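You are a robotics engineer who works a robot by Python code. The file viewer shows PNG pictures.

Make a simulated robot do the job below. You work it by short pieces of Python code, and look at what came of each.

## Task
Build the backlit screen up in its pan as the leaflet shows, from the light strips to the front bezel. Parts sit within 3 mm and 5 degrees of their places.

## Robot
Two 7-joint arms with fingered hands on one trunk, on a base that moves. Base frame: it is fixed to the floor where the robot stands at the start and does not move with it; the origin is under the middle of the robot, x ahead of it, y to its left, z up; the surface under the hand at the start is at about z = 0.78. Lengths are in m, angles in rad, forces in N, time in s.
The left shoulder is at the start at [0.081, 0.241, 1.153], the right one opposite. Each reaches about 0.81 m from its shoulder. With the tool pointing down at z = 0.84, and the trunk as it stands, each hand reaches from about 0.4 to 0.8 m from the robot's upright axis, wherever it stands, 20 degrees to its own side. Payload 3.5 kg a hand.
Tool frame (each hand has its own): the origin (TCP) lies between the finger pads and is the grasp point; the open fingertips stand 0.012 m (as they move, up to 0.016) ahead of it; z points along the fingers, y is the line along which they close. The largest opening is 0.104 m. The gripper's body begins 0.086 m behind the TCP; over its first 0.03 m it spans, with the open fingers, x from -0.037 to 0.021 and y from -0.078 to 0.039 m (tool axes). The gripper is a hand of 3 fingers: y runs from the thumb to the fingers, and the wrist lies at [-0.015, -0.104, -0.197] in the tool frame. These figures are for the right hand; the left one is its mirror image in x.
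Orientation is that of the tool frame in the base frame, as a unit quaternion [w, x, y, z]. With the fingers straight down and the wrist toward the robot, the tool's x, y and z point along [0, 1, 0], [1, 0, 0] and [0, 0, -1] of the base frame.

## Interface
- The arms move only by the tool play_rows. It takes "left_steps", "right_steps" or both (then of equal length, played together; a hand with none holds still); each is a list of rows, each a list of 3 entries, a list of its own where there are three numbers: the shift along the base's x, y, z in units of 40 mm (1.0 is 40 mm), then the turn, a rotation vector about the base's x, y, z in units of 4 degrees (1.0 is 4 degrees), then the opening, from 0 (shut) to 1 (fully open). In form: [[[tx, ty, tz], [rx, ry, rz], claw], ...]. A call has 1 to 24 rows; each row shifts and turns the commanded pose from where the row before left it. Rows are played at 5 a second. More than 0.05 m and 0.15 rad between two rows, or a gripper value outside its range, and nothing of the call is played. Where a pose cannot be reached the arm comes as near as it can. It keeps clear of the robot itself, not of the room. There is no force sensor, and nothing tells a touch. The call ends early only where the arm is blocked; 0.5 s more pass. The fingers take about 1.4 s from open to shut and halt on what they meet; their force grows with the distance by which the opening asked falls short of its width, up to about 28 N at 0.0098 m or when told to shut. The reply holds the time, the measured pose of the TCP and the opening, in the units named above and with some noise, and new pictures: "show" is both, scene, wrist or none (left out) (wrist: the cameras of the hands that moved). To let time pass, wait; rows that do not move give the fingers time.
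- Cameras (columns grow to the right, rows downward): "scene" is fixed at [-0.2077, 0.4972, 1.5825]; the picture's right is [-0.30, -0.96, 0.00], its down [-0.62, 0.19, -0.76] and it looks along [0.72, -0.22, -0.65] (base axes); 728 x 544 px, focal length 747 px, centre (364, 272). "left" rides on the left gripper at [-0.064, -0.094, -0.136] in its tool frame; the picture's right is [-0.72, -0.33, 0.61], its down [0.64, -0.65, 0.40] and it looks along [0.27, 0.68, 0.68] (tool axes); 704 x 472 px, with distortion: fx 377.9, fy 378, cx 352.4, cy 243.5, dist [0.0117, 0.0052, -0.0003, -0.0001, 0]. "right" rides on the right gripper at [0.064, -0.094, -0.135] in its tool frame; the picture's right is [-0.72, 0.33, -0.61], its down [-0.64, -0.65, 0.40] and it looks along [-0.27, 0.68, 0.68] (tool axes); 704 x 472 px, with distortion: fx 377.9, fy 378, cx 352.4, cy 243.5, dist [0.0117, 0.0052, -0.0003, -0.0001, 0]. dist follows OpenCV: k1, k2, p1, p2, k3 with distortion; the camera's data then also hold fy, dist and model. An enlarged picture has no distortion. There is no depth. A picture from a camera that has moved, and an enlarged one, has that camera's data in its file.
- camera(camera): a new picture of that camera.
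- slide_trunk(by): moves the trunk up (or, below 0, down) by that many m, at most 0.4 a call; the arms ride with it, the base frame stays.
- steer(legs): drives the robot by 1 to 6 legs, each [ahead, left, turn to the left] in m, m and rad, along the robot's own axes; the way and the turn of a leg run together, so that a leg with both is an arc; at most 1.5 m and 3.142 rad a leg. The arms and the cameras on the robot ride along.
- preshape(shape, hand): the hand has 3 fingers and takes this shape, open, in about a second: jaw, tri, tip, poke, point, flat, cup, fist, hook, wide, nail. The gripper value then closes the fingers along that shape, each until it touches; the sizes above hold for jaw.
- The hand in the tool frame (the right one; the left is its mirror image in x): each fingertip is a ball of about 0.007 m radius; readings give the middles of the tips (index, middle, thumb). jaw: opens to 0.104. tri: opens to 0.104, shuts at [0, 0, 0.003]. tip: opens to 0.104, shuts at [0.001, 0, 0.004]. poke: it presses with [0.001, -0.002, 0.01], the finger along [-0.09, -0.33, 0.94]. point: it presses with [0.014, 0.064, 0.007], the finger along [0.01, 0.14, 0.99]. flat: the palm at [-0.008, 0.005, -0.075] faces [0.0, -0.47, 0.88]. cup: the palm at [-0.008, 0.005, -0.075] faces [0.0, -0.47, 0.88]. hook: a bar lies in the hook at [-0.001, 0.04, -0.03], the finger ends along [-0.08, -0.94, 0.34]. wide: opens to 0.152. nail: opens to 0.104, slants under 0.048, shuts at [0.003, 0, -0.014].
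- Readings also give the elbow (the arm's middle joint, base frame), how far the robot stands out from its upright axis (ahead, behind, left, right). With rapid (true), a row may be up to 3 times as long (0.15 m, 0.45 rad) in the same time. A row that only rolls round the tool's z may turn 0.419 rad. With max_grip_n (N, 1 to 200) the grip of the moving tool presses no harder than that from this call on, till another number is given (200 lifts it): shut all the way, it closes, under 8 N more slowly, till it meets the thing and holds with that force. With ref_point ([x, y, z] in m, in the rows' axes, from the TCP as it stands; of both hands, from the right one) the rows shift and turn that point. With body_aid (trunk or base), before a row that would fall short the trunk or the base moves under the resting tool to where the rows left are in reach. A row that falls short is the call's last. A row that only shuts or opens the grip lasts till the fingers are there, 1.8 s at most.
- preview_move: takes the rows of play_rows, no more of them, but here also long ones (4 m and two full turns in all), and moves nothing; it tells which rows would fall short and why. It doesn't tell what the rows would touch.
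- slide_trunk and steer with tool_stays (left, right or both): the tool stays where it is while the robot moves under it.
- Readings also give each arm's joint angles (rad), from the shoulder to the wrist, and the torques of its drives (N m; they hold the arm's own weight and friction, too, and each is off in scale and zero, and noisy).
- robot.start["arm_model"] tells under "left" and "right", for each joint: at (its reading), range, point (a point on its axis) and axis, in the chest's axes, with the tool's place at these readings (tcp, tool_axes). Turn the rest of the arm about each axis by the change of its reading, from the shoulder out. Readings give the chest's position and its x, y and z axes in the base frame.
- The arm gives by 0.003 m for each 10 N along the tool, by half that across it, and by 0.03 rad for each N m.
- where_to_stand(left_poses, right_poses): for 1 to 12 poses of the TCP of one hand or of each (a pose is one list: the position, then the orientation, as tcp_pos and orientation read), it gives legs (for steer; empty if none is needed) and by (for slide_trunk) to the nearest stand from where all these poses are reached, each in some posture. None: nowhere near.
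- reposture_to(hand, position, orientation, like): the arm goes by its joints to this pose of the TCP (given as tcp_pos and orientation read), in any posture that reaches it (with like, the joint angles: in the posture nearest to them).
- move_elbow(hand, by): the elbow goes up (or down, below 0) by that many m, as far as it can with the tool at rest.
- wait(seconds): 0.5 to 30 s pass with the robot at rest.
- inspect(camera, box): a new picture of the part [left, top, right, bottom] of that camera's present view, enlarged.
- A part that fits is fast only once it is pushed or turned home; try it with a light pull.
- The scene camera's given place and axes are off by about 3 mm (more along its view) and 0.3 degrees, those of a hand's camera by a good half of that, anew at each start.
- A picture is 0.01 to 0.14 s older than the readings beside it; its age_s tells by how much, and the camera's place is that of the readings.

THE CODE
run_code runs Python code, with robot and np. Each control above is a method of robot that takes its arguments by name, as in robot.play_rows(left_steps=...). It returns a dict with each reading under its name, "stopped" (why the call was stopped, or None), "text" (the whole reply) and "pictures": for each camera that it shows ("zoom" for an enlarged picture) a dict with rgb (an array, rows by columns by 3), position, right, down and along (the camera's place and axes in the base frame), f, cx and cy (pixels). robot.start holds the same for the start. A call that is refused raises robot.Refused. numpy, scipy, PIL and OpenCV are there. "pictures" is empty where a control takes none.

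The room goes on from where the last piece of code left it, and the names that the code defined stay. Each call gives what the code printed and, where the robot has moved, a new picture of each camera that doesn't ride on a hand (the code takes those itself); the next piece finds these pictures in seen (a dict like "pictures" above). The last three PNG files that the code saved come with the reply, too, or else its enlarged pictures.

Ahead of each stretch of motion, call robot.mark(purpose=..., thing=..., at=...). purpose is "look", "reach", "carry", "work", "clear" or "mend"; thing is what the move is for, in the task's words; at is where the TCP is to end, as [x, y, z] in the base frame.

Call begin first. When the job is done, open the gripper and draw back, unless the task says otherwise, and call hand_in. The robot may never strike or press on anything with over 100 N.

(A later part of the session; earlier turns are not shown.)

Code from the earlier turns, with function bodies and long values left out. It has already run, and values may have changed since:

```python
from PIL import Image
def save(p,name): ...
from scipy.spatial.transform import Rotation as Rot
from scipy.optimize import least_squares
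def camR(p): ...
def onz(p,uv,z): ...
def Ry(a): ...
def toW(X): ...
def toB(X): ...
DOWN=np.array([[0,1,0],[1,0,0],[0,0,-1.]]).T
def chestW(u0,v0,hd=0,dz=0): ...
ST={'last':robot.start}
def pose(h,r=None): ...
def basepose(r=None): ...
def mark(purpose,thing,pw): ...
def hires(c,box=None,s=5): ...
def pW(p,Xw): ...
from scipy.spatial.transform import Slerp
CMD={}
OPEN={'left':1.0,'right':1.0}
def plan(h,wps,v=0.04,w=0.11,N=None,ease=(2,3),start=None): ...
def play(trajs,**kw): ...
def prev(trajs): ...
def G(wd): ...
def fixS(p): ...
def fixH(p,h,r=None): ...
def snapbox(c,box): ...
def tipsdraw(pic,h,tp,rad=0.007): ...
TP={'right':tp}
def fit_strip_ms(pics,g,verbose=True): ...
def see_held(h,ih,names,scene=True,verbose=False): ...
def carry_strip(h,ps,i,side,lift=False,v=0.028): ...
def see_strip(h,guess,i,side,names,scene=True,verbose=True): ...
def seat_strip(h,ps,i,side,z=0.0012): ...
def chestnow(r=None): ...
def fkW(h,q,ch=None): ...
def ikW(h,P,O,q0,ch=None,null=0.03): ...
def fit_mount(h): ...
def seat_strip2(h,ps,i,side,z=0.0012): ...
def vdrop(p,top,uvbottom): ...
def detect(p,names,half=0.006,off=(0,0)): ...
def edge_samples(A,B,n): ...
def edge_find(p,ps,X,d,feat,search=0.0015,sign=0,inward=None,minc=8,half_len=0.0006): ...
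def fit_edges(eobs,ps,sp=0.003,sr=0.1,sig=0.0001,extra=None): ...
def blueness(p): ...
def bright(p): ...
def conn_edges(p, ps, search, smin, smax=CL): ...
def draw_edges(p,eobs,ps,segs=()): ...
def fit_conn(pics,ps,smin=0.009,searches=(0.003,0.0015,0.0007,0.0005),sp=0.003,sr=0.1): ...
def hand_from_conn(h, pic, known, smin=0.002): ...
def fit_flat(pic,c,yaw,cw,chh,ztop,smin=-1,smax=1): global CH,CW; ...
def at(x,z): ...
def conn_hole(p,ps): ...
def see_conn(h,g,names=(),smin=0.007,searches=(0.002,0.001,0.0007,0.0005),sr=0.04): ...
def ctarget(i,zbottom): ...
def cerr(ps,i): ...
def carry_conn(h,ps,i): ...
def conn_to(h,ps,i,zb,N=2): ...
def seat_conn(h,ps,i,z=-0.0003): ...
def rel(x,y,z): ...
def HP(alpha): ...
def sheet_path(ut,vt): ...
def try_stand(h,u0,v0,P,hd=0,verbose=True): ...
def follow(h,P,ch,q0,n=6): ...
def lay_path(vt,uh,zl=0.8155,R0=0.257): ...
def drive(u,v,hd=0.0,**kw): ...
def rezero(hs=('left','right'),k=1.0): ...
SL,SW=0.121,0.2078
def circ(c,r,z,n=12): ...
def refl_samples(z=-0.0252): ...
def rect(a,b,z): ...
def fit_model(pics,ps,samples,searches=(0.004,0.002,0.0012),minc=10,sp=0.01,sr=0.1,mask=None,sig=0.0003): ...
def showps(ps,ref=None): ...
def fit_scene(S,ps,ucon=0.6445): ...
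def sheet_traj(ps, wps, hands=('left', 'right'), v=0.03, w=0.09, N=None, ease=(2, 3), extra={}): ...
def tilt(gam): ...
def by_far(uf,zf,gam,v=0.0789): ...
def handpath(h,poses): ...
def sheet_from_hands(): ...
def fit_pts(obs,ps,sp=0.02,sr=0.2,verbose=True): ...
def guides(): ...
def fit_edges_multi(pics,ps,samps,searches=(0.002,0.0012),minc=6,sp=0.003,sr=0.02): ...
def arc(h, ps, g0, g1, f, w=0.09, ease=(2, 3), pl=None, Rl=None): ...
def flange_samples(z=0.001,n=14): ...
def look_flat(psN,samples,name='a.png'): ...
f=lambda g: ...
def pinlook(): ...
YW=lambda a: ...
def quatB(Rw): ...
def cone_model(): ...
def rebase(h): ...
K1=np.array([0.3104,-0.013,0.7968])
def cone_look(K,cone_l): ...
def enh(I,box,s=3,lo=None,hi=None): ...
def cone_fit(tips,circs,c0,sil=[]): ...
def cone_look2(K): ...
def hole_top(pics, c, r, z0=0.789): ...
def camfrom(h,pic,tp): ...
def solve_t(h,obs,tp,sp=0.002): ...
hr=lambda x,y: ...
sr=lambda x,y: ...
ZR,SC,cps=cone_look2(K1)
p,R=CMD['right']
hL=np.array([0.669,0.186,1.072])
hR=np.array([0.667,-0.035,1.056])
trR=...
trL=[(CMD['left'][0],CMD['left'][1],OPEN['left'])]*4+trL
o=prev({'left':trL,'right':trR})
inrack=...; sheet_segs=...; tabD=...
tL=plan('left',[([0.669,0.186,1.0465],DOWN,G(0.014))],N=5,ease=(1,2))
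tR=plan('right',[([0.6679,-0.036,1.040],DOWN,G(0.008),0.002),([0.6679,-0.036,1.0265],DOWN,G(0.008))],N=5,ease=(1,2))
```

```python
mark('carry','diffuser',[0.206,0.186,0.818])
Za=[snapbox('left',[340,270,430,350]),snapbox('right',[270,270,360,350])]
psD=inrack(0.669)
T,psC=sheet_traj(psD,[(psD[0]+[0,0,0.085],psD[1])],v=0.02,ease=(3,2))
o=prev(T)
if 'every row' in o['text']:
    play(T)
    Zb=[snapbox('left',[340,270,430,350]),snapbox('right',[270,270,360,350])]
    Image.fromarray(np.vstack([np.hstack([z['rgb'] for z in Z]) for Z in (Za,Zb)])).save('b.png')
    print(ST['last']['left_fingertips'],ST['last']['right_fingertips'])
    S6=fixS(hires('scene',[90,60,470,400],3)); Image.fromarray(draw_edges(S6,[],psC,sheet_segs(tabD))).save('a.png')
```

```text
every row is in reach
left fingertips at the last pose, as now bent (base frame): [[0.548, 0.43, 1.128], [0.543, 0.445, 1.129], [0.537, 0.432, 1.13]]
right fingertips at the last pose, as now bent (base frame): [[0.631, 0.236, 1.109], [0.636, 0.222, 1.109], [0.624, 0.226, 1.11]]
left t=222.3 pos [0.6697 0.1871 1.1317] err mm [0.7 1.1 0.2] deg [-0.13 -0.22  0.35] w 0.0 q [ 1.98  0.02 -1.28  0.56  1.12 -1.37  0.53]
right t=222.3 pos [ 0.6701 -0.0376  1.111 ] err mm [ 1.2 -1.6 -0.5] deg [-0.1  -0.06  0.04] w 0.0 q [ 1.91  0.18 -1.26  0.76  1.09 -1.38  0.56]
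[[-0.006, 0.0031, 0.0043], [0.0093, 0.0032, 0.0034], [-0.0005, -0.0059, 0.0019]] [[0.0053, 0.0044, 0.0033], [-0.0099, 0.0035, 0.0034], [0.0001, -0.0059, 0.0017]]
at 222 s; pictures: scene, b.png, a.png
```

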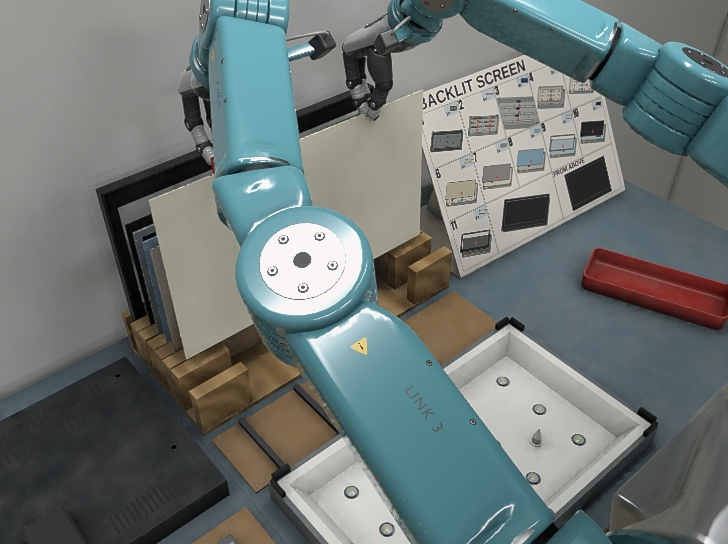

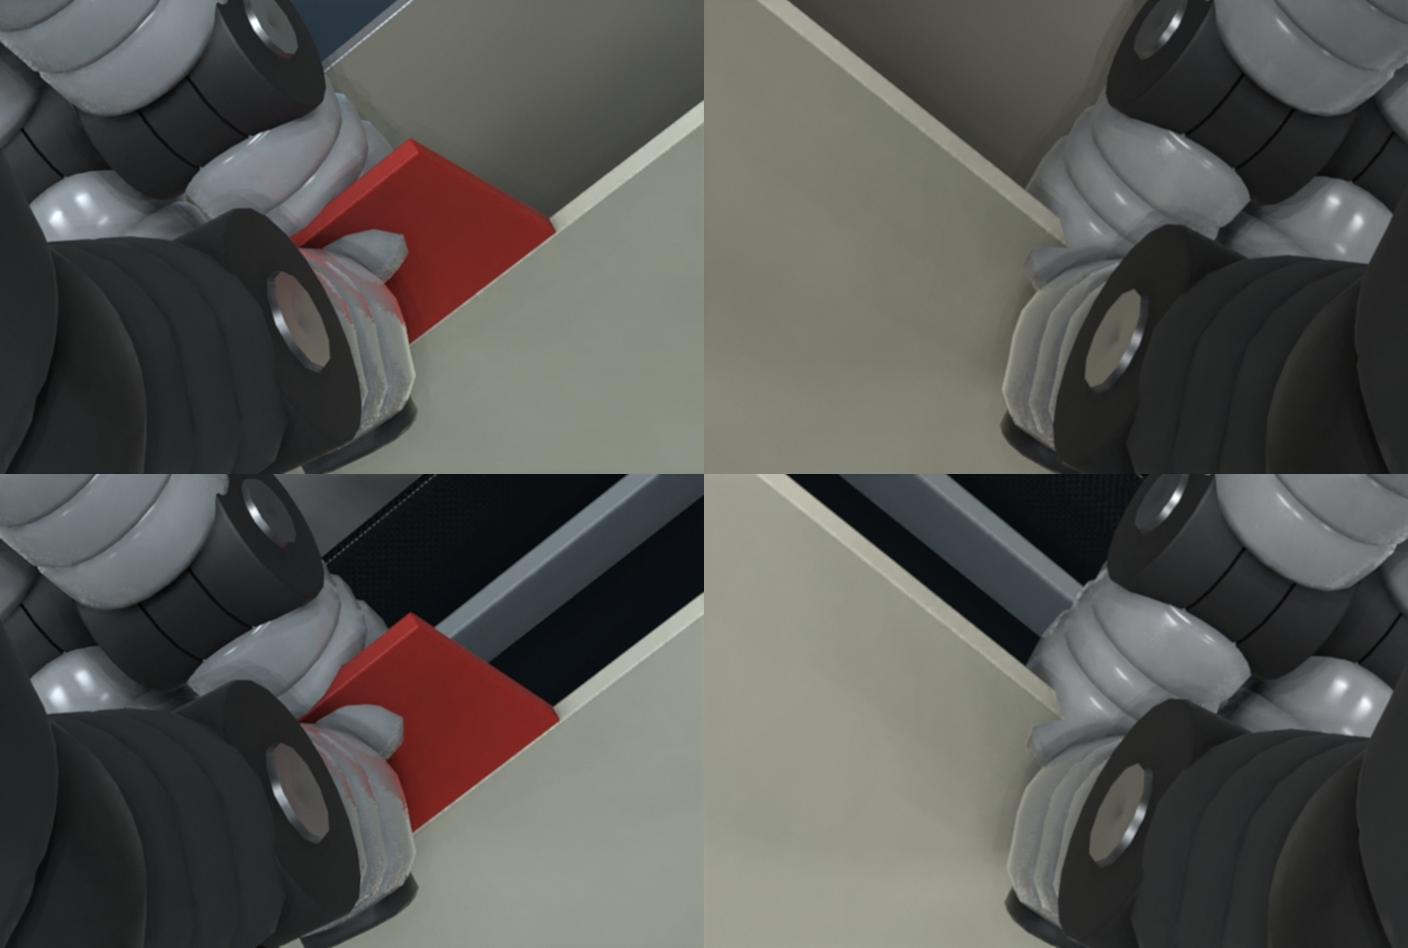

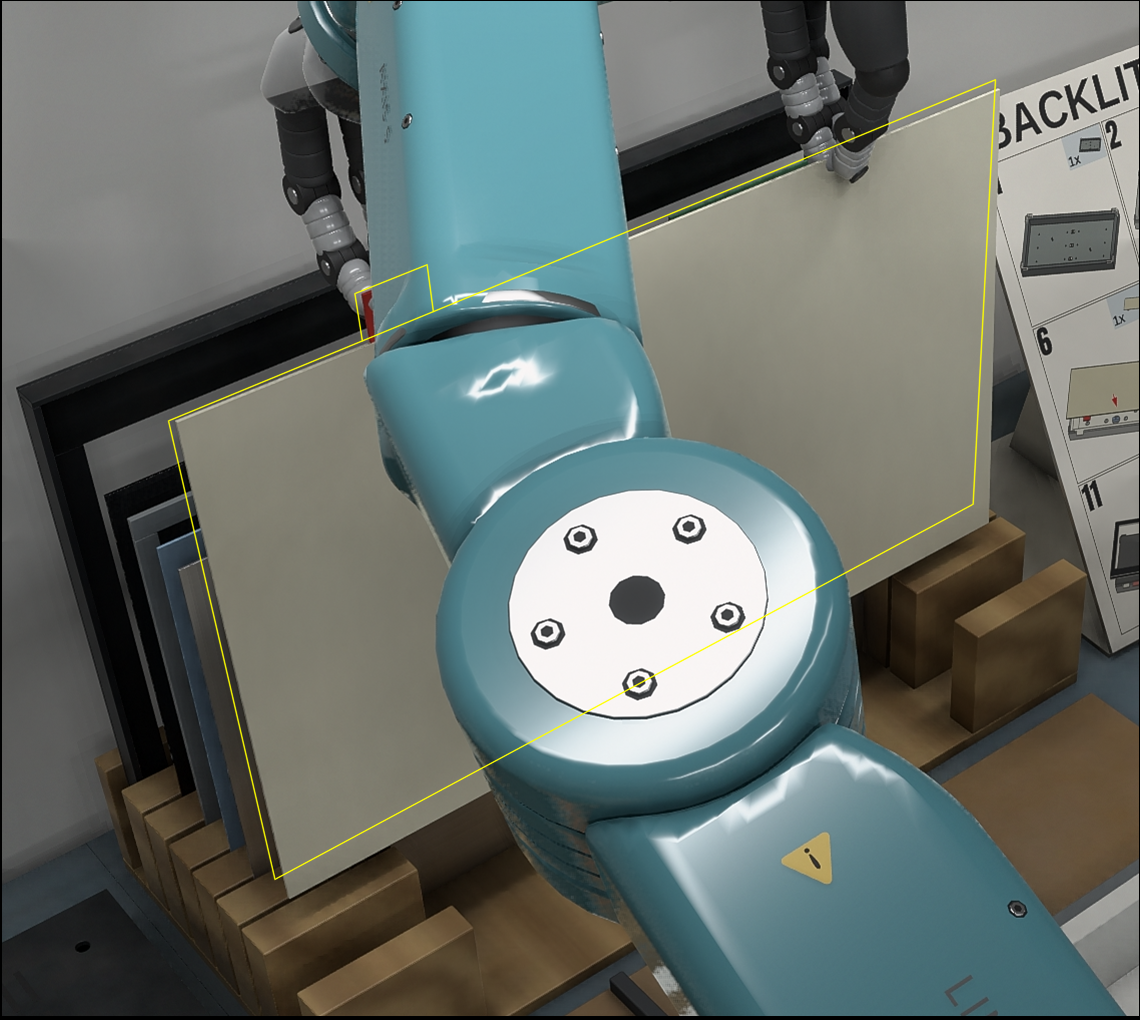

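```python
def fit_corners(obs,ps,pins=(),verbose=True):
    # pins: (hand, sheet-frame z of the TCP, sigma): the TCP lies in the sheet's plane
    def P(x): return ps[0]+x[:3],Rot.from_rotvec(x[3:]).as_matrix()@ps[1]
    def rs(x):
        t,R=P(x); out=[]
        for p,X,uv in obs:
            Xw=t+R@np.array(X,float); k=p['f']/(camR(p)[2]@(toB(Xw)-p['position'])); out+=list((pW(p,Xw)-uv)/k)
        for h,z,sg in pins: out.append(((R.T@(pose(h)[0]-t))[2]-z)*0.0004/sg)
        return np.array(out)
    s=least_squares(lambda x:np.concatenate([rs(x)/0.0004,x[:3]/0.02,x[3:]/0.2]),np.zeros(6),x_scale=0.001)
    if verbose: print('res mm',np.round(rs(s.x)*1e3,2))
    return P(s.x)
ps6=fit_corners([(S6,(-SL,SW,0),(176,420)),(S6,(-SL,-SW,0),(998,89)),(S6,(SL,SW,-0.001),(289,896)),(S6,(SL,-SW,-0.001),(989,522))],psC,[('left',0.001,0.001),('right',0.001,0.001)]); showps(ps6)
HS={h:(ps6[1].T@(CMD[h][0]-ps6[0]),ps6[1].T@CMD[h][1]) for h in ('left','right')}; print(HS['left'][0],HS['right'][0])
for u0,v0 in ((-0.30,0.085),(-0.32,0.085)):
    du=u0-basepose()[0]; dv=v0-basepose()[1]
    poses=[(ps6[0]+[du,dv,0],ps6[1])]+[by_far(0.463,0.83,g) for g in (25,40,50,60,70,82)]
    for h in ('left','right'):
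        o=follow(h,handpath(h,poses),chestW(u0,v0),ST['last'][h+'_joint angles'])
        print(u0,v0,h,[(float(x[1]),float(x[2])) for x in o],o[-1][0])
```

```text
res mm [-0.15  0.05  0.33 -0.27  0.21  0.06 -0.34  0.19 -0.32  0.1 ]
centre [0.6631 0.0771 0.99  ] tilt Y, X, Z [92.66 -0.08  0.63]
   farL [0.6573 0.2862 0.8715]
   farR [ 0.6577 -0.1294  0.8669]
   nearL [0.6685 0.2836 1.1132]
   nearR [ 0.6689 -0.132   1.1086]
[-0.1404  0.1104 -0.0005] [-0.1228 -0.1118  0.    ]
-0.3 0.085 left [(0.0, 0.43), (0.0, 0.7), (0.0, 0.37), (0.0, 0.29), (0.0, 0.35), (0.0, 0.54), (0.0, 0.61)] [ 0.51  0.47 -1.31  1.6  -1.76 -1.4   2.06]
-0.3 0.085 right [(0.0, 0.55), (0.0, 0.72), (0.0, 0.41), (0.0, 0.34), (0.0, 0.41), (0.0, 0.59), (0.0, 0.61)] [ 0.54  0.47 -1.3   1.55 -1.74 -1.4   2.09]
-0.32 0.085 left [(0.0, 0.43), (0.0, 0.76), (0.0, 0.44), (0.0, 0.36), (0.0, 0.41), (0.0, 0.6), (0.0, 0.61)] [ 0.57  0.45 -1.33  1.54 -1.72 -1.39  2.09]
-0.32 0.085 right [(0.0, 0.55), (0.0, 0.77), (0.0, 0.49), (0.0, 0.41), (0.0, 0.47), (0.0, 0.65), (0.0, 0.62)] [ 0.59  0.45 -1.31  1.5  -1.7  -1.39  2.12]
at 222 s; pictures: none, as the robot has not moved
```

```python
def drive_holding(u,v,hs):
    before={h:pose(h)[0]-CMD[h][0] for h in hs}
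    drive(u,v,0.0)
    d=np.mean([pose(h)[0]-CMD[h][0]-before[h] for h in hs],0); d[2]=0
    for h in ('left','right'): CMD[h]=(CMD[h][0]+0.8*d,CMD[h][1])
    print('common shift mm',np.round(d*1e3,1))
drive_holding(-0.30,basepose()[1],('left','right'))
ps=sheet_from_hands(); showps(ps)
T,psC=sheet_traj(ps,[by_far(0.462,0.856,55)],v=0.025,w=0.085)
o=prev(T); print(len(T['left']))
if 'every row' in o['text']:
    play(T)
    S7=fixS(hires('scene',[230,200,700,544],3)); Image.fromarray(draw_edges(S7,[],psC,sheet_segs(tabD))).save('a.png')
    ZL=fixH(hires('left',[300,100,704,472],2),'left'); ZR=fixH(hires('right',[0,100,420,472],2),'right')
    Image.fromarray(np.hstack([draw_edges(Z,[],psC,sheet_segs(tabD)) for Z in (ZL,ZR)])).save('b.png')
```

```text
base [-0.2977  0.091   0.0045] t 224.4
left [0.4171 0.1852 1.1334] meas-cmd mm [-3.6 -5.5  1.9] [-0.13 -0.22  0.24]
right [ 0.4182 -0.0377  1.1111] meas-cmd mm [-2.8 -6.4 -0.4] [-0.03 -0.16 -0.17]
common shift mm [-4.1 -5.7  0. ]
centre [0.4116 0.0772 0.99  ] tilt Y, X, Z [92.66 -0.2   0.62]
   farL [0.4054 0.2863 0.8715]
   farR [ 0.4066 -0.1293  0.8669]
   nearL [0.4167 0.2837 1.1132]
   nearR [ 0.4179 -0.1319  1.1086]
every row is in reach
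left fingertips at the last pose, as now bent (base frame): [[0.161, 0.268, 1.007], [0.155, 0.282, 1.008], [0.153, 0.271, 1.0]]
right fingertips at the last pose, as now bent (base frame): [[0.258, 0.078, 0.998], [0.263, 0.064, 0.998], [0.254, 0.071, 0.99]]
15
left t=227.8 pos [0.2471 0.1889 1.0075] err mm [-0.5 -0.5  2. ] deg [ 0.02 -0.15  0.08] w 0.0 q [ 1.48  0.6  -1.81  2.25 -0.48 -1.71  1.72]
right t=227.8 pos [ 0.2616 -0.0351  0.9971] err mm [-0.7 -2.2  1.2] deg [ 0.01 -0.22 -0.1 ] w 0.0 q [ 1.36  0.71 -1.7   2.22 -0.55 -1.59  1.67]
at 228 s; pictures: scene, a.png, b.png
```

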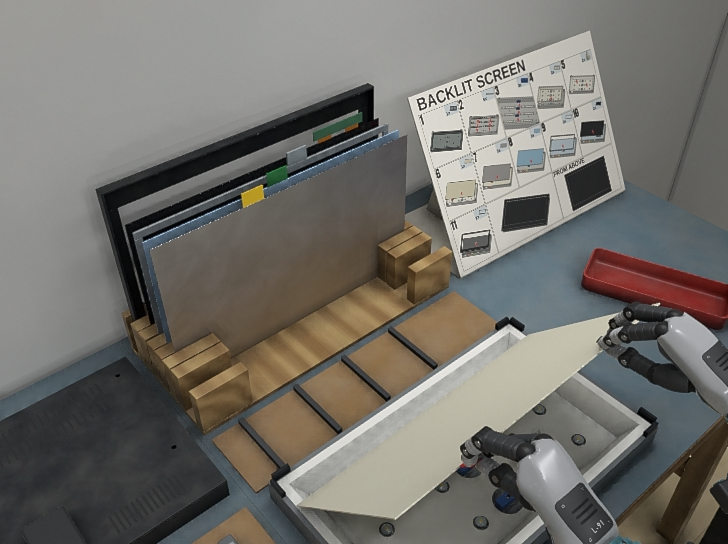

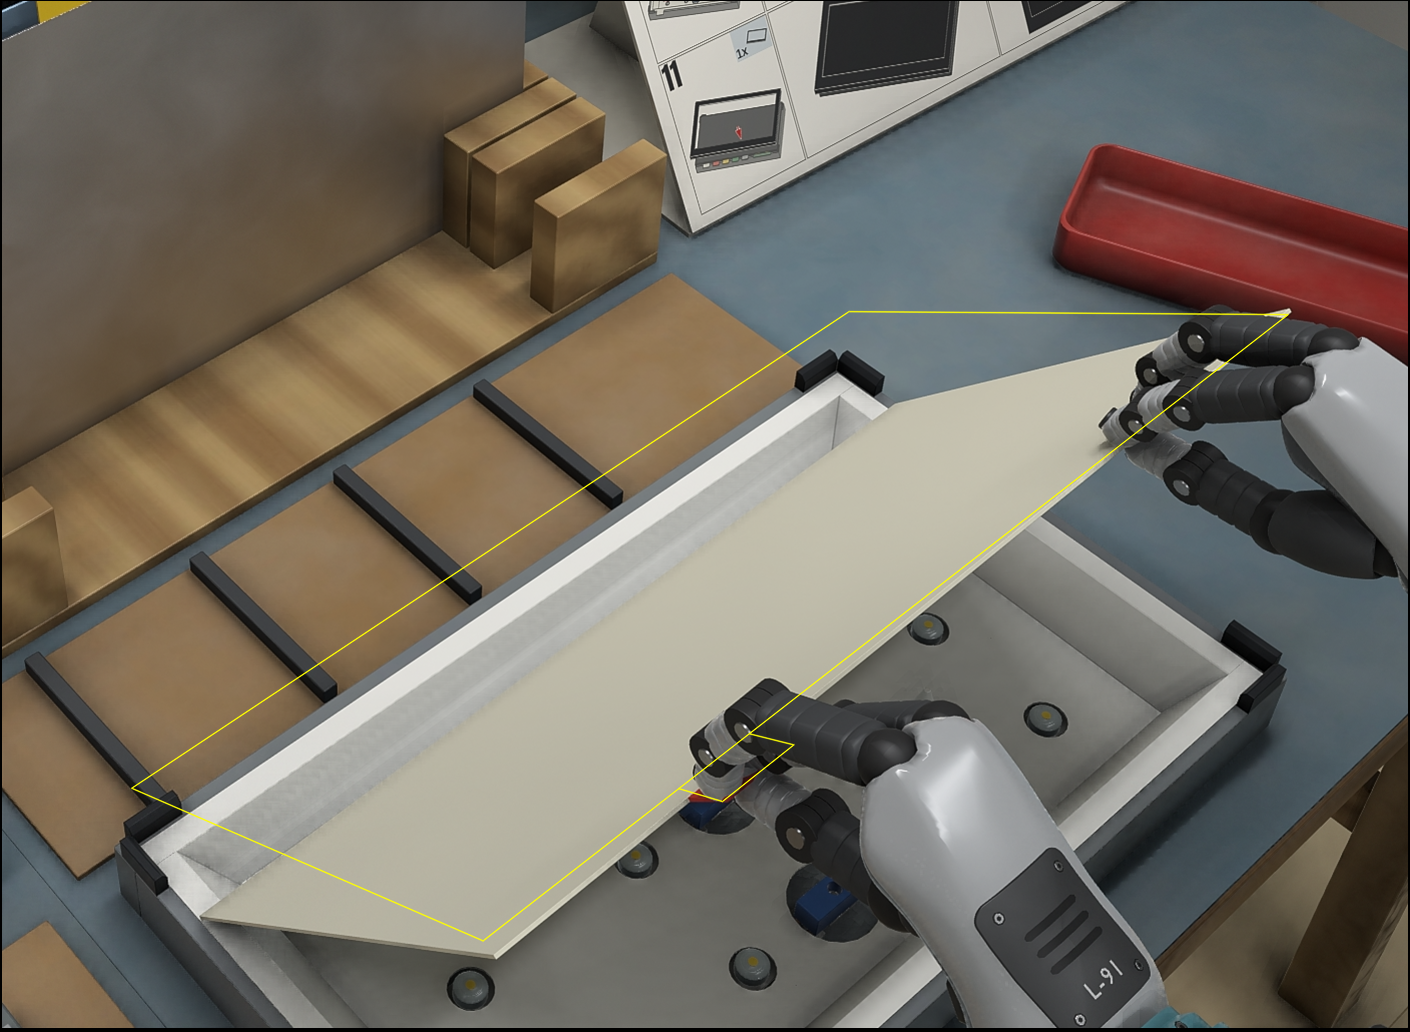

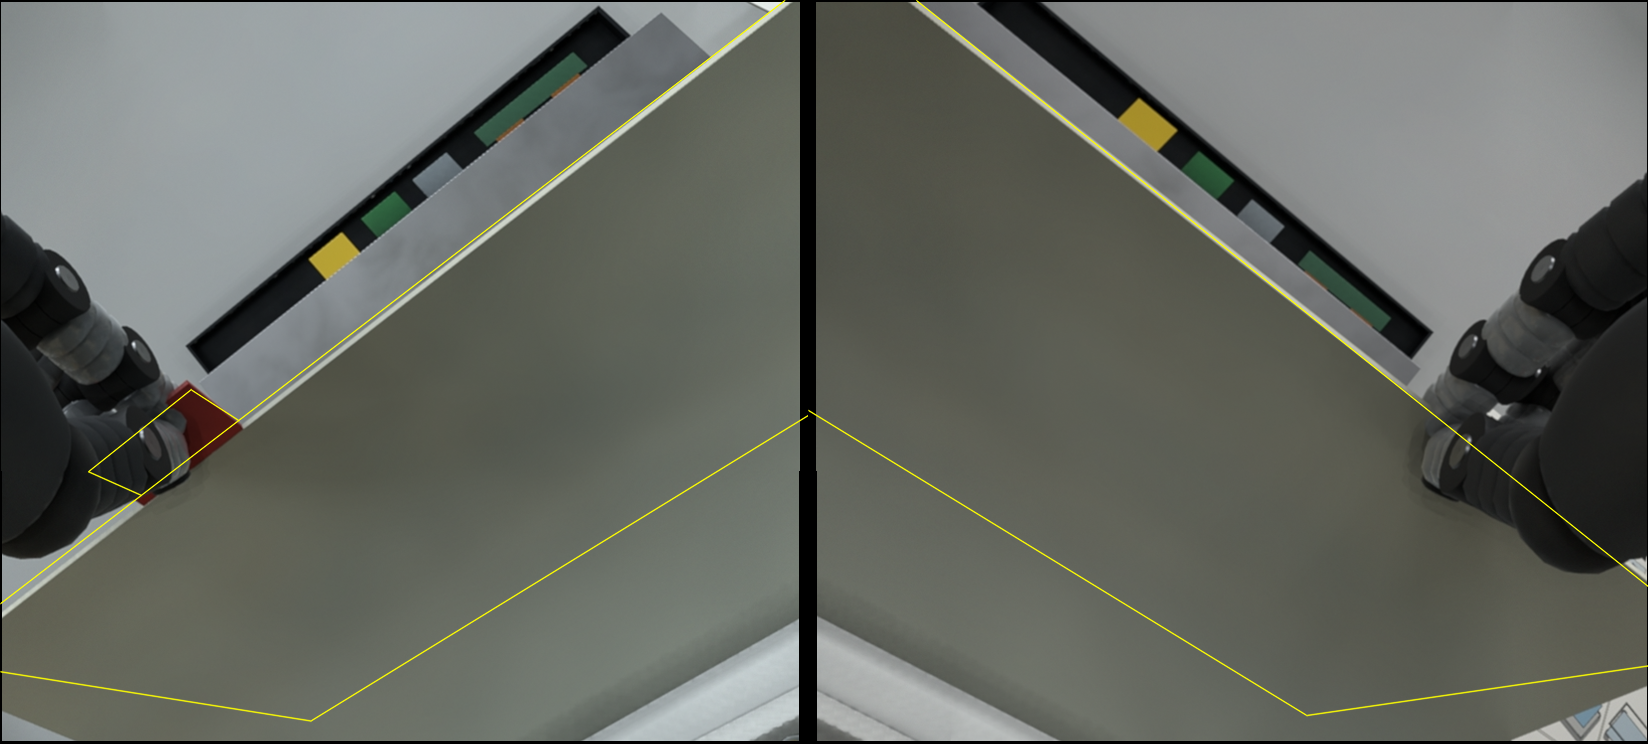

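```python
ps7=fit_corners([(S7,(-SL,SW,0.001),(494,955)),(S7,(-SL,-SW,0.001),(1289,309)),(S7,(SL,SW,0.001),(202,916)),(S7,(SL,-SW,0.001),(893,404))],psC,[('left',0.001,0.001),('right',0.001,0.001)]); showps(ps7)
for h in ('left','right'): print(h,ps7[1].T@(pose(h)[0]-ps7[0]),ST['last'][h+'_fingertips'],np.degrees(Rot.from_matrix(pose(h)[1]@DOWN.T).as_rotvec()))
A=fixS(snapbox('scene',[270,470,350,530])); B=fixS(snapbox('scene',[490,305,570,365]))
Image.fromarray(np.hstack([A['rgb'],B['rgb']])).save('a.png')
Image.fromarray(np.hstack([snapbox('left',[340,270,430,350])['rgb'],snapbox('right',[270,270,360,350])['rgb']])).save('b.png')
Image.fromarray(np.hstack([snapbox('scene',[450,425,510,485])['rgb'],snapbox('scene',[585,305,645,365])['rgb']])).save('c.png')
```

```text
res mm [ 0.28  0.04 -0.36 -0.08 -0.4  -0.03  0.44  0.01  0.17 -0.01]
centre [0.3433 0.0775 0.9038] tilt Y, X, Z [47.41 -1.03 -0.08]
   farL [0.4226 0.2851 0.8119]
   farR [ 0.4277 -0.1304  0.8174]
   nearL [0.2589 0.2854 0.9901]
   nearR [ 0.264  -0.1301  0.9956]
left [-0.1416  0.1112  0.0014] [[-0.0061, 0.0034, 0.0038], [0.0106, 0.0054, 0.0044], [-0.0011, -0.005, 0.0016]] [ -0.4873 -57.8053  -0.3027]
right [-0.1239 -0.1128  0.001 ] [[0.0083, 0.0035, 0.0041], [-0.0104, 0.0051, 0.0037], [0.0007, -0.0066, 0.002]] [ -0.5871 -57.8759  -0.4684]
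at 228 s; pictures: a.png, b.png, c.png
```

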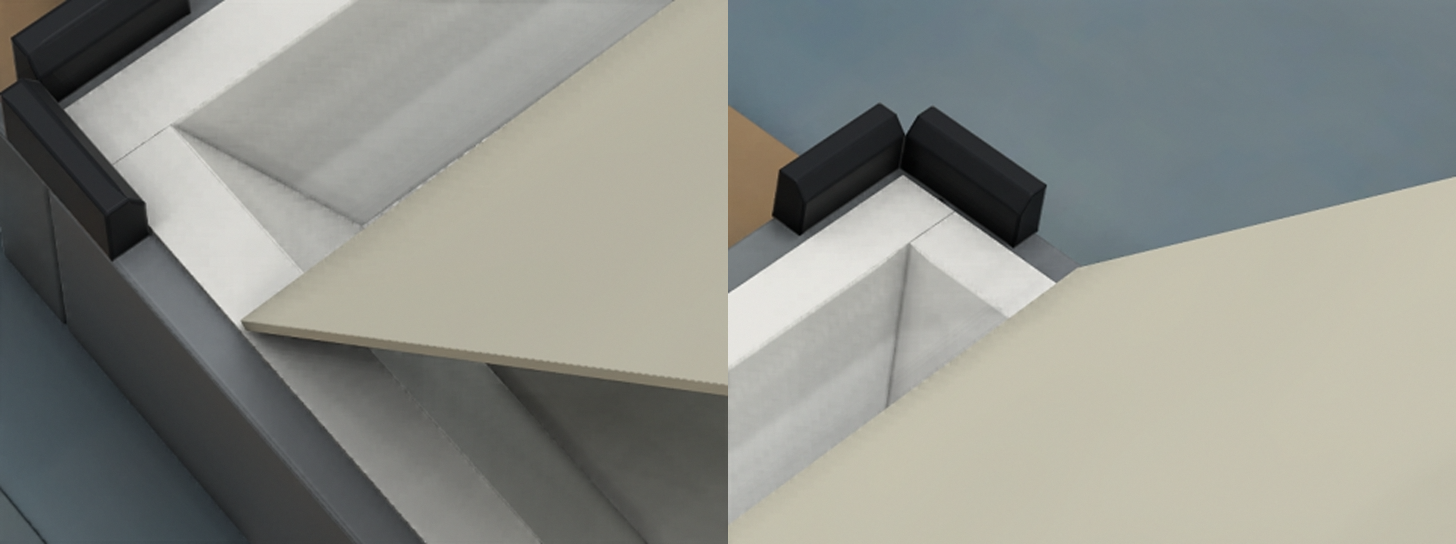

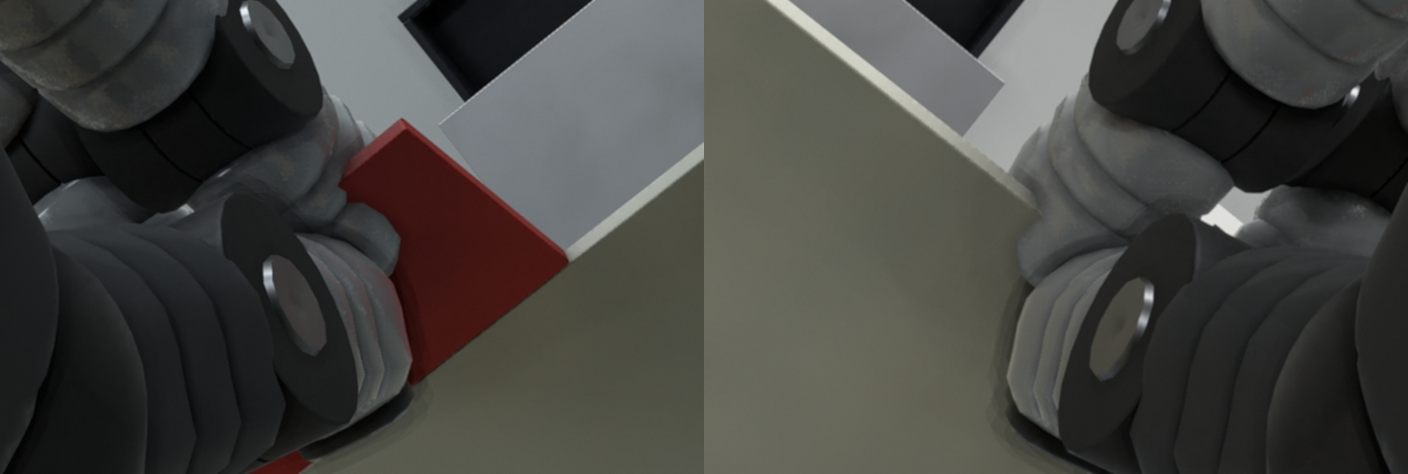

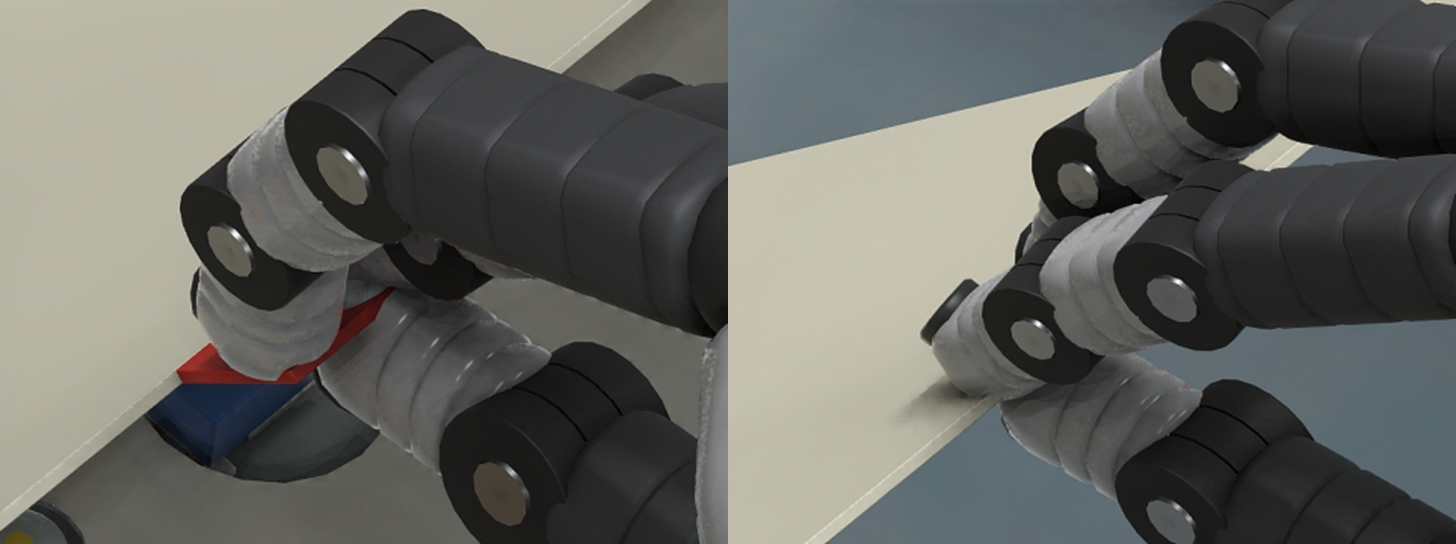

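```python
def fit_sheet(obs,ps,size,extra=lambda P,sz:[],free=True,verbose=True):
    # obs: (pic,(sx,sy,z),uv) with sx,sy = +-1
    def P(x): return ps[0]+x[:3],Rot.from_rotvec(x[3:6]).as_matrix()@ps[1]
    def rs(x):
        t,R=P(x); sz=np.array(size)+x[6:8]; out=[]
        for p,X,uv in obs:
            Xw=t+R@np.array([X[0]*sz[0],X[1]*sz[1],X[2]]); k=p['f']/(camR(p)[2]@(toB(Xw)-p['position'])); out+=list((pW(p,Xw)-uv)/k/0.0003)
        return np.r_[out,extra((t,R),sz)]
    s=least_squares(lambda x:np.concatenate([rs(x),x[:3]/0.02,x[3:6]/0.2,x[6:]/(0.001 if free else 1e-6)]),np.zeros(8),x_scale=0.001)
    if verbose: print('res sigma',np.round(rs(s.x),1),'size',np.round(np.array(size)+s.x[6:],4))
    return P(s.x),np.array(size)+s.x[6:]
def corners(ps,sz,z=0):
    for n,X in (('farL',(1,1)),('farR',(1,-1)),('nearL',(-1,1)),('nearR',(-1,-1))): print('  ',n,np.round(ps[0]+ps[1]@np.array([X[0]*sz[0],X[1]*sz[1],z]),4))
    print('   tilt YXZ',np.round(Rot.from_matrix(ps[1]).as_euler('YXZ',degrees=True),2))
def ex(P,sz):
    t,R=P; l={h:R.T@(pose(h)[0]-t) for h in ('left','right')}
    return [(l['left'][2]-0.001)/0.001,(l['right'][2]-0.001)/0.001,(l['left'][0]+sz[0]+0.0192)/0.0015,(l['right'][0]+sz[0]-0.0005)/0.0015,((t+R@np.array([sz[0],sz[1],-0.001]))[2]-0.8152)/0.0005]
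ps7,szD=fit_sheet([(S7,(-1,1,0.001),(494,955)),(S7,(-1,-1,0.001),(1289,309)),(A,(1,1,0.001),(243,321)),(B,(1,-1,0.001),(1080-728,267))],ps7,(SL,SW),ex); corners(ps7,szD)
for h in ('left','right'): print(h,ps7[1].T@(pose(h)[0]-ps7[0]))
# reflector corner and guide corners as seen now, on the flange/rim planes
print('refl farR',toW(onz(B,(903-728,176),0.8152)),'guide corner',toW(onz(B,(903-728,166),0.8137)),'right leg end',toW(onz(B,(1016-728,247),0.8137)),'left leg end',toW(onz(A,(148,232),0.8137)),'refl left edge',toW(onz(A,(240,328),0.8152)))
```

```text
res sigma [-0.1  0.3  0.3 -0.1  0.1 -0.2 -0.2  0.2 -0.4 -0.5  0.5 -1.  -0.1] size [0.12   0.2077]
   farL [0.4207 0.2867 0.8158]
   farR [ 0.4256 -0.1287  0.8205]
   nearL [0.258  0.2867 0.9924]
   nearR [ 0.263  -0.1287  0.997 ]
   tilt YXZ [47.34 -0.94 -0.01]
left [-0.1385  0.1099  0.0006]
right [-0.121  -0.1141  0.0005]
refl farR [ 0.4617 -0.1283  0.8152] guide corner [ 0.4641 -0.1313  0.8137] right leg end [ 0.4401 -0.1311  0.8137] left leg end [0.4414 0.2875 0.8137] refl left edge [0.4215 0.2872 0.8152]
at 228 s; pictures: none, as the robot has not moved
```

```python
SL=0.120; SW=0.2077
def arc2(ps,g1,far1,hands=('left','right'),dlag=0.0,w=0.07,v=0.008,ease=(2,3),N=None,fn=None):
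    # from the measured pose ps to by_far(*far1,g1): far-edge middle moves straight, tilt goes evenly
    f0=ps[0]+ps[1]@np.array([SL,0,0]); R1=tilt(g1); f1=np.array(far1,float)
    ang=Rot.from_matrix(R1@ps[1].T).magnitude(); L=max(ang/w,np.linalg.norm(f1-f0)/v)
    if N is None: N=max(1,int(np.ceil(L+(ease[0]+ease[1])/2*min(1,L/2))))
    sp=np.array([min(1,(k+1)/(ease[0]+1),(N-k)/(ease[1]+1)) for k in range(N)]); ss=np.cumsum(sp)/sp.sum()
    sl=Slerp([0,1],Rot.from_matrix(np.array([ps[1],R1]))); out={h:[] for h in hands}
    for s in np.clip(ss,0,1):
        R=sl(s).as_matrix(); t=s if fn is None else fn(s); c=f0+(f1-f0)*t-R@np.array([SL,0,0])
        for h in hands:
            pl=ps[1].T@(CMD[h][0]-ps[0]); Rl=ps[1].T@CMD[h][1]; dl=dlag[h] if isinstance(dlag,dict) else dlag
            out[h].append((c+R@pl,Ry(np.radians(dl*s))@R@Rl,OPEN[h]))
    return out,(c,R)
T,psC=arc2(ps7,65,[0.433,0.0789,0.8162],dlag=7.0,fn=lambda s:s**2)
o=prev(T); print(len(T['left']))
def look_sheet(psC,name='a.png',tab=None,z=0.001):
    S=fixS(hires('scene',[230,240,700,544],3)); 
    A=fixS(snapbox('scene',[260,455,340,515])); B=fixS(snapbox('scene',[480,303,560,363]))
    Image.fromarray(draw_edges(S,[],psC,rect(SL,SW,z))).save(name); Image.fromarray(np.hstack([A['rgb'],B['rgb']])).save('b.png'); return S,A,B
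if 'every row' in o['text']:
    play(T); S7,A,B=look_sheet(psC)
    Image.fromarray(np.hstack([snapbox('left',[340,270,430,350])['rgb'],snapbox('right',[270,270,360,350])['rgb']])).save('c.png')
```

```text
every row is in reach
left fingertips at the last pose, as now bent (base frame): [[0.118, 0.249, 0.928], [0.112, 0.265, 0.929], [0.112, 0.252, 0.92]]
right fingertips at the last pose, as now bent (base frame): [[0.215, 0.062, 0.921], [0.222, 0.045, 0.922], [0.212, 0.054, 0.912]]
9
left t=230.1 pos [0.1998 0.1899 0.9253] err mm [-0.3  0.6  0.9] deg [-0.11 -0.31 -0.3 ] w 0.0 q [ 1.05  0.57 -1.86  2.02 -1.17 -1.72  1.8 ]
right t=230.1 pos [ 0.215  -0.0337  0.9173] err mm [-0.9 -0.7 -0.4] deg [ 0.06 -0.23 -0.1 ] w 0.0 q [ 1.06  0.62 -1.86  1.98 -1.15 -1.72  1.87]
at 230 s; pictures: scene, a.png, b.png, c.png
```

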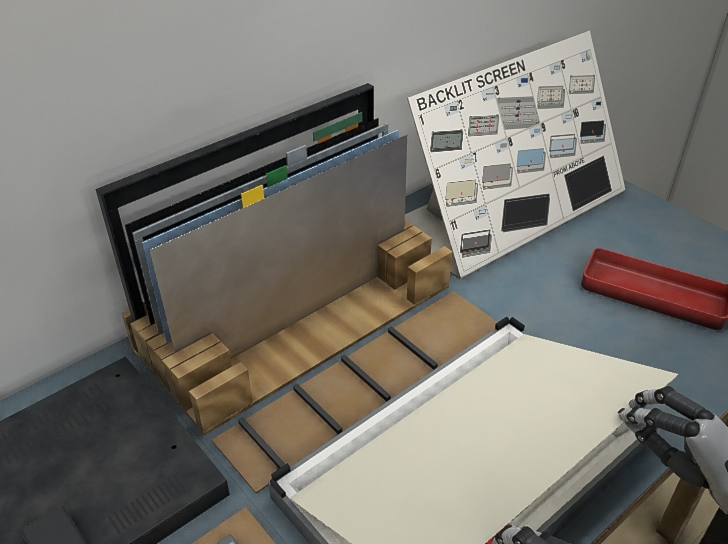

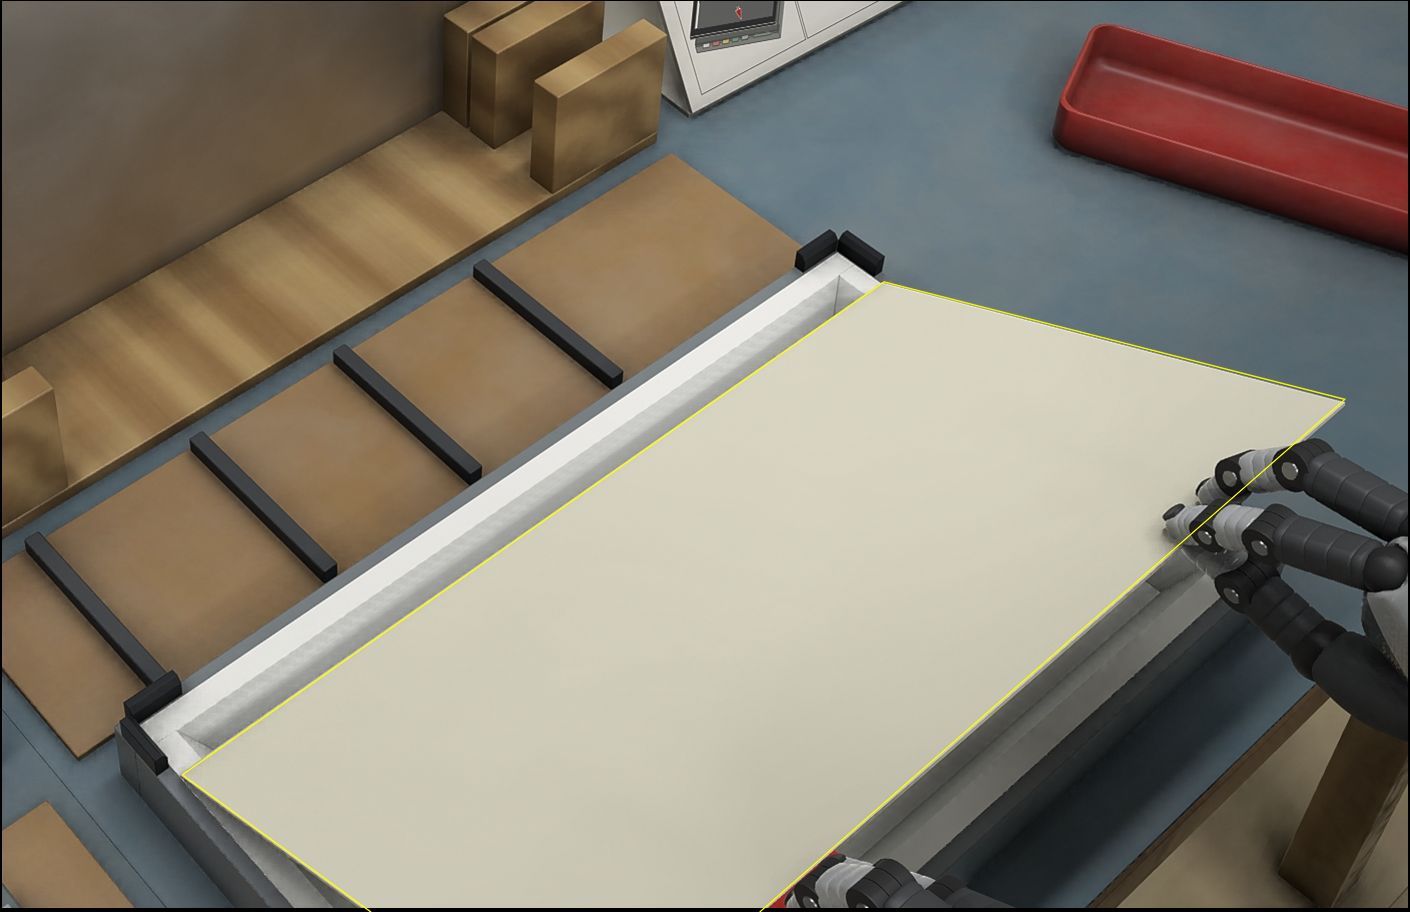

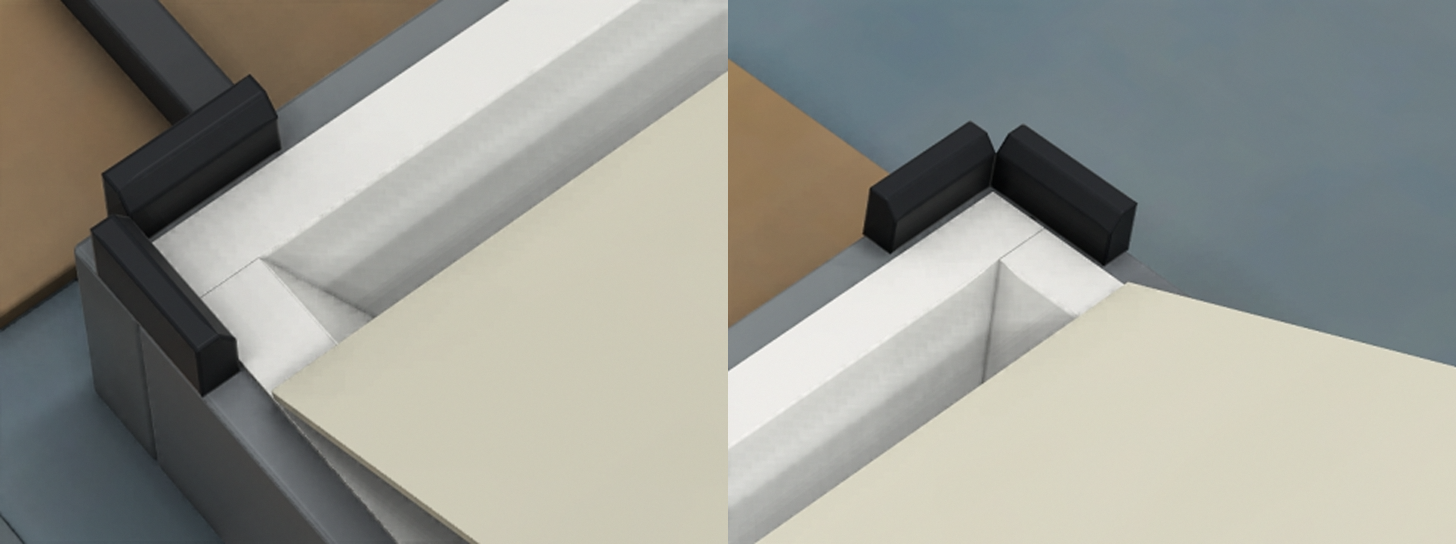

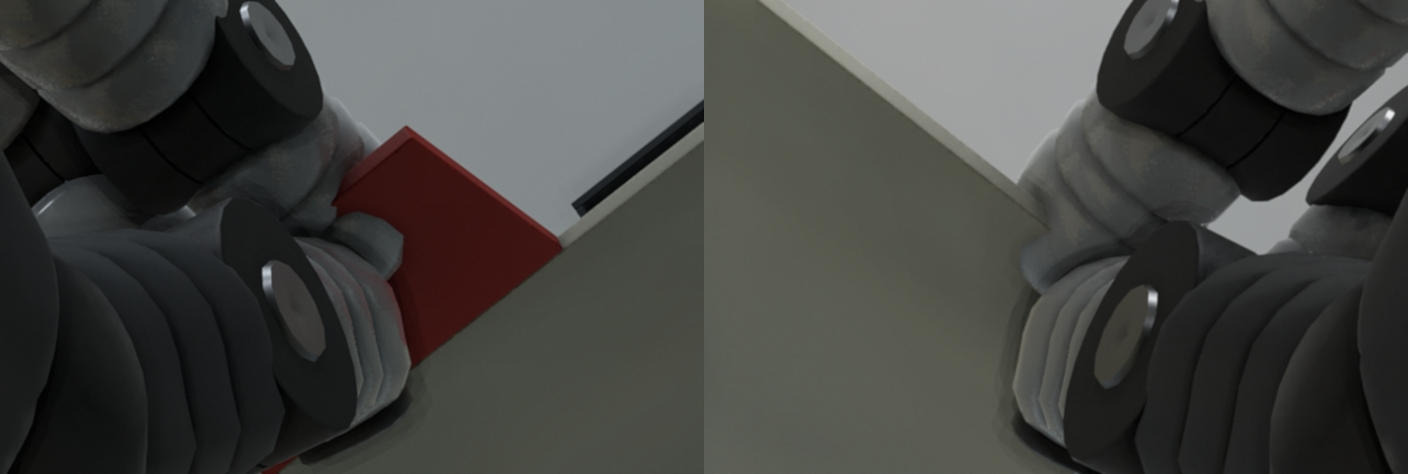

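```python
fl=toW(onz(A,(273,393),0.8170)); fr=toW(onz(B,(1128-728,283),0.8170)); print(fl,fr)
def ex2(zf):
    def ex(P,sz):
        t,R=P; l={h:R.T@(pose(h)[0]-t) for h in HANDS}
        return [(l[h][2]-0.001)/0.0015 for h in HANDS]+[((t+R@np.array([sz[0],s*sz[1],0]))[2]-zf)/0.0005 for s in (1,-1)]
    return ex
HANDS=('left','right')
ps7,_=fit_sheet([(S7,(-1,-1,0.001),(1345,403)),(A,(1,1,0.001),(273,393)),(B,(1,-1,0.001),(1128-728,283))],psC,(SL,SW),ex2(0.8161),free=False); corners(ps7,(SL,SW))
T,psC=arc2(ps7,79,[0.4618,0.0789,0.8162],dlag=11.0,v=0.005,w=0.05)
o=prev(T); print(len(T['left']))
if 'every row' in o['text']:
    play(T); S7,A,B=look_sheet(psC)
    Image.fromarray(np.hstack([snapbox('left',[340,270,430,350])['rgb'],snapbox('right',[270,270,360,350])['rgb']])).save('c.png')
```

```text
[0.4337 0.2874 0.817 ] [ 0.4334 -0.1277  0.817 ]
res sigma [-1.3  0.1  0.3  0.3  1.  -0.1  0.4 -0.1  0.7  0.1] size [0.12   0.2077]
   farL [0.4329 0.2875 0.8165]
   farR [ 0.4328 -0.1279  0.8161]
   nearL [0.2148 0.2874 0.9167]
   nearR [ 0.2148 -0.128   0.9164]
   tilt YXZ [24.69  0.05  0.01]
every row is in reach
left fingertips at the last pose, as now bent (base frame): [[0.127, 0.252, 0.87], [0.12, 0.266, 0.871], [0.121, 0.255, 0.861]]
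right fingertips at the last pose, as now bent (base frame): [[0.226, 0.064, 0.867], [0.232, 0.045, 0.868], [0.224, 0.057, 0.858]]
9
left t=232.1 pos [0.2092 0.1876 0.8668] err mm [-0.9 -0.8  0.8] deg [-0.13 -0.2  -0.28] w 0.0 q [ 0.96  0.49 -1.87  1.74 -1.26 -1.71  1.97]
right t=232.1 pos [ 0.2264 -0.0364  0.864 ] err mm [-0.6 -2.6  0.5] deg [ 0.26 -0.06 -0.21] w 0.0 q [ 0.97  0.55 -1.86  1.72 -1.23 -1.71  2.05]
at 232 s; pictures: scene, a.png, b.png, c.png
```

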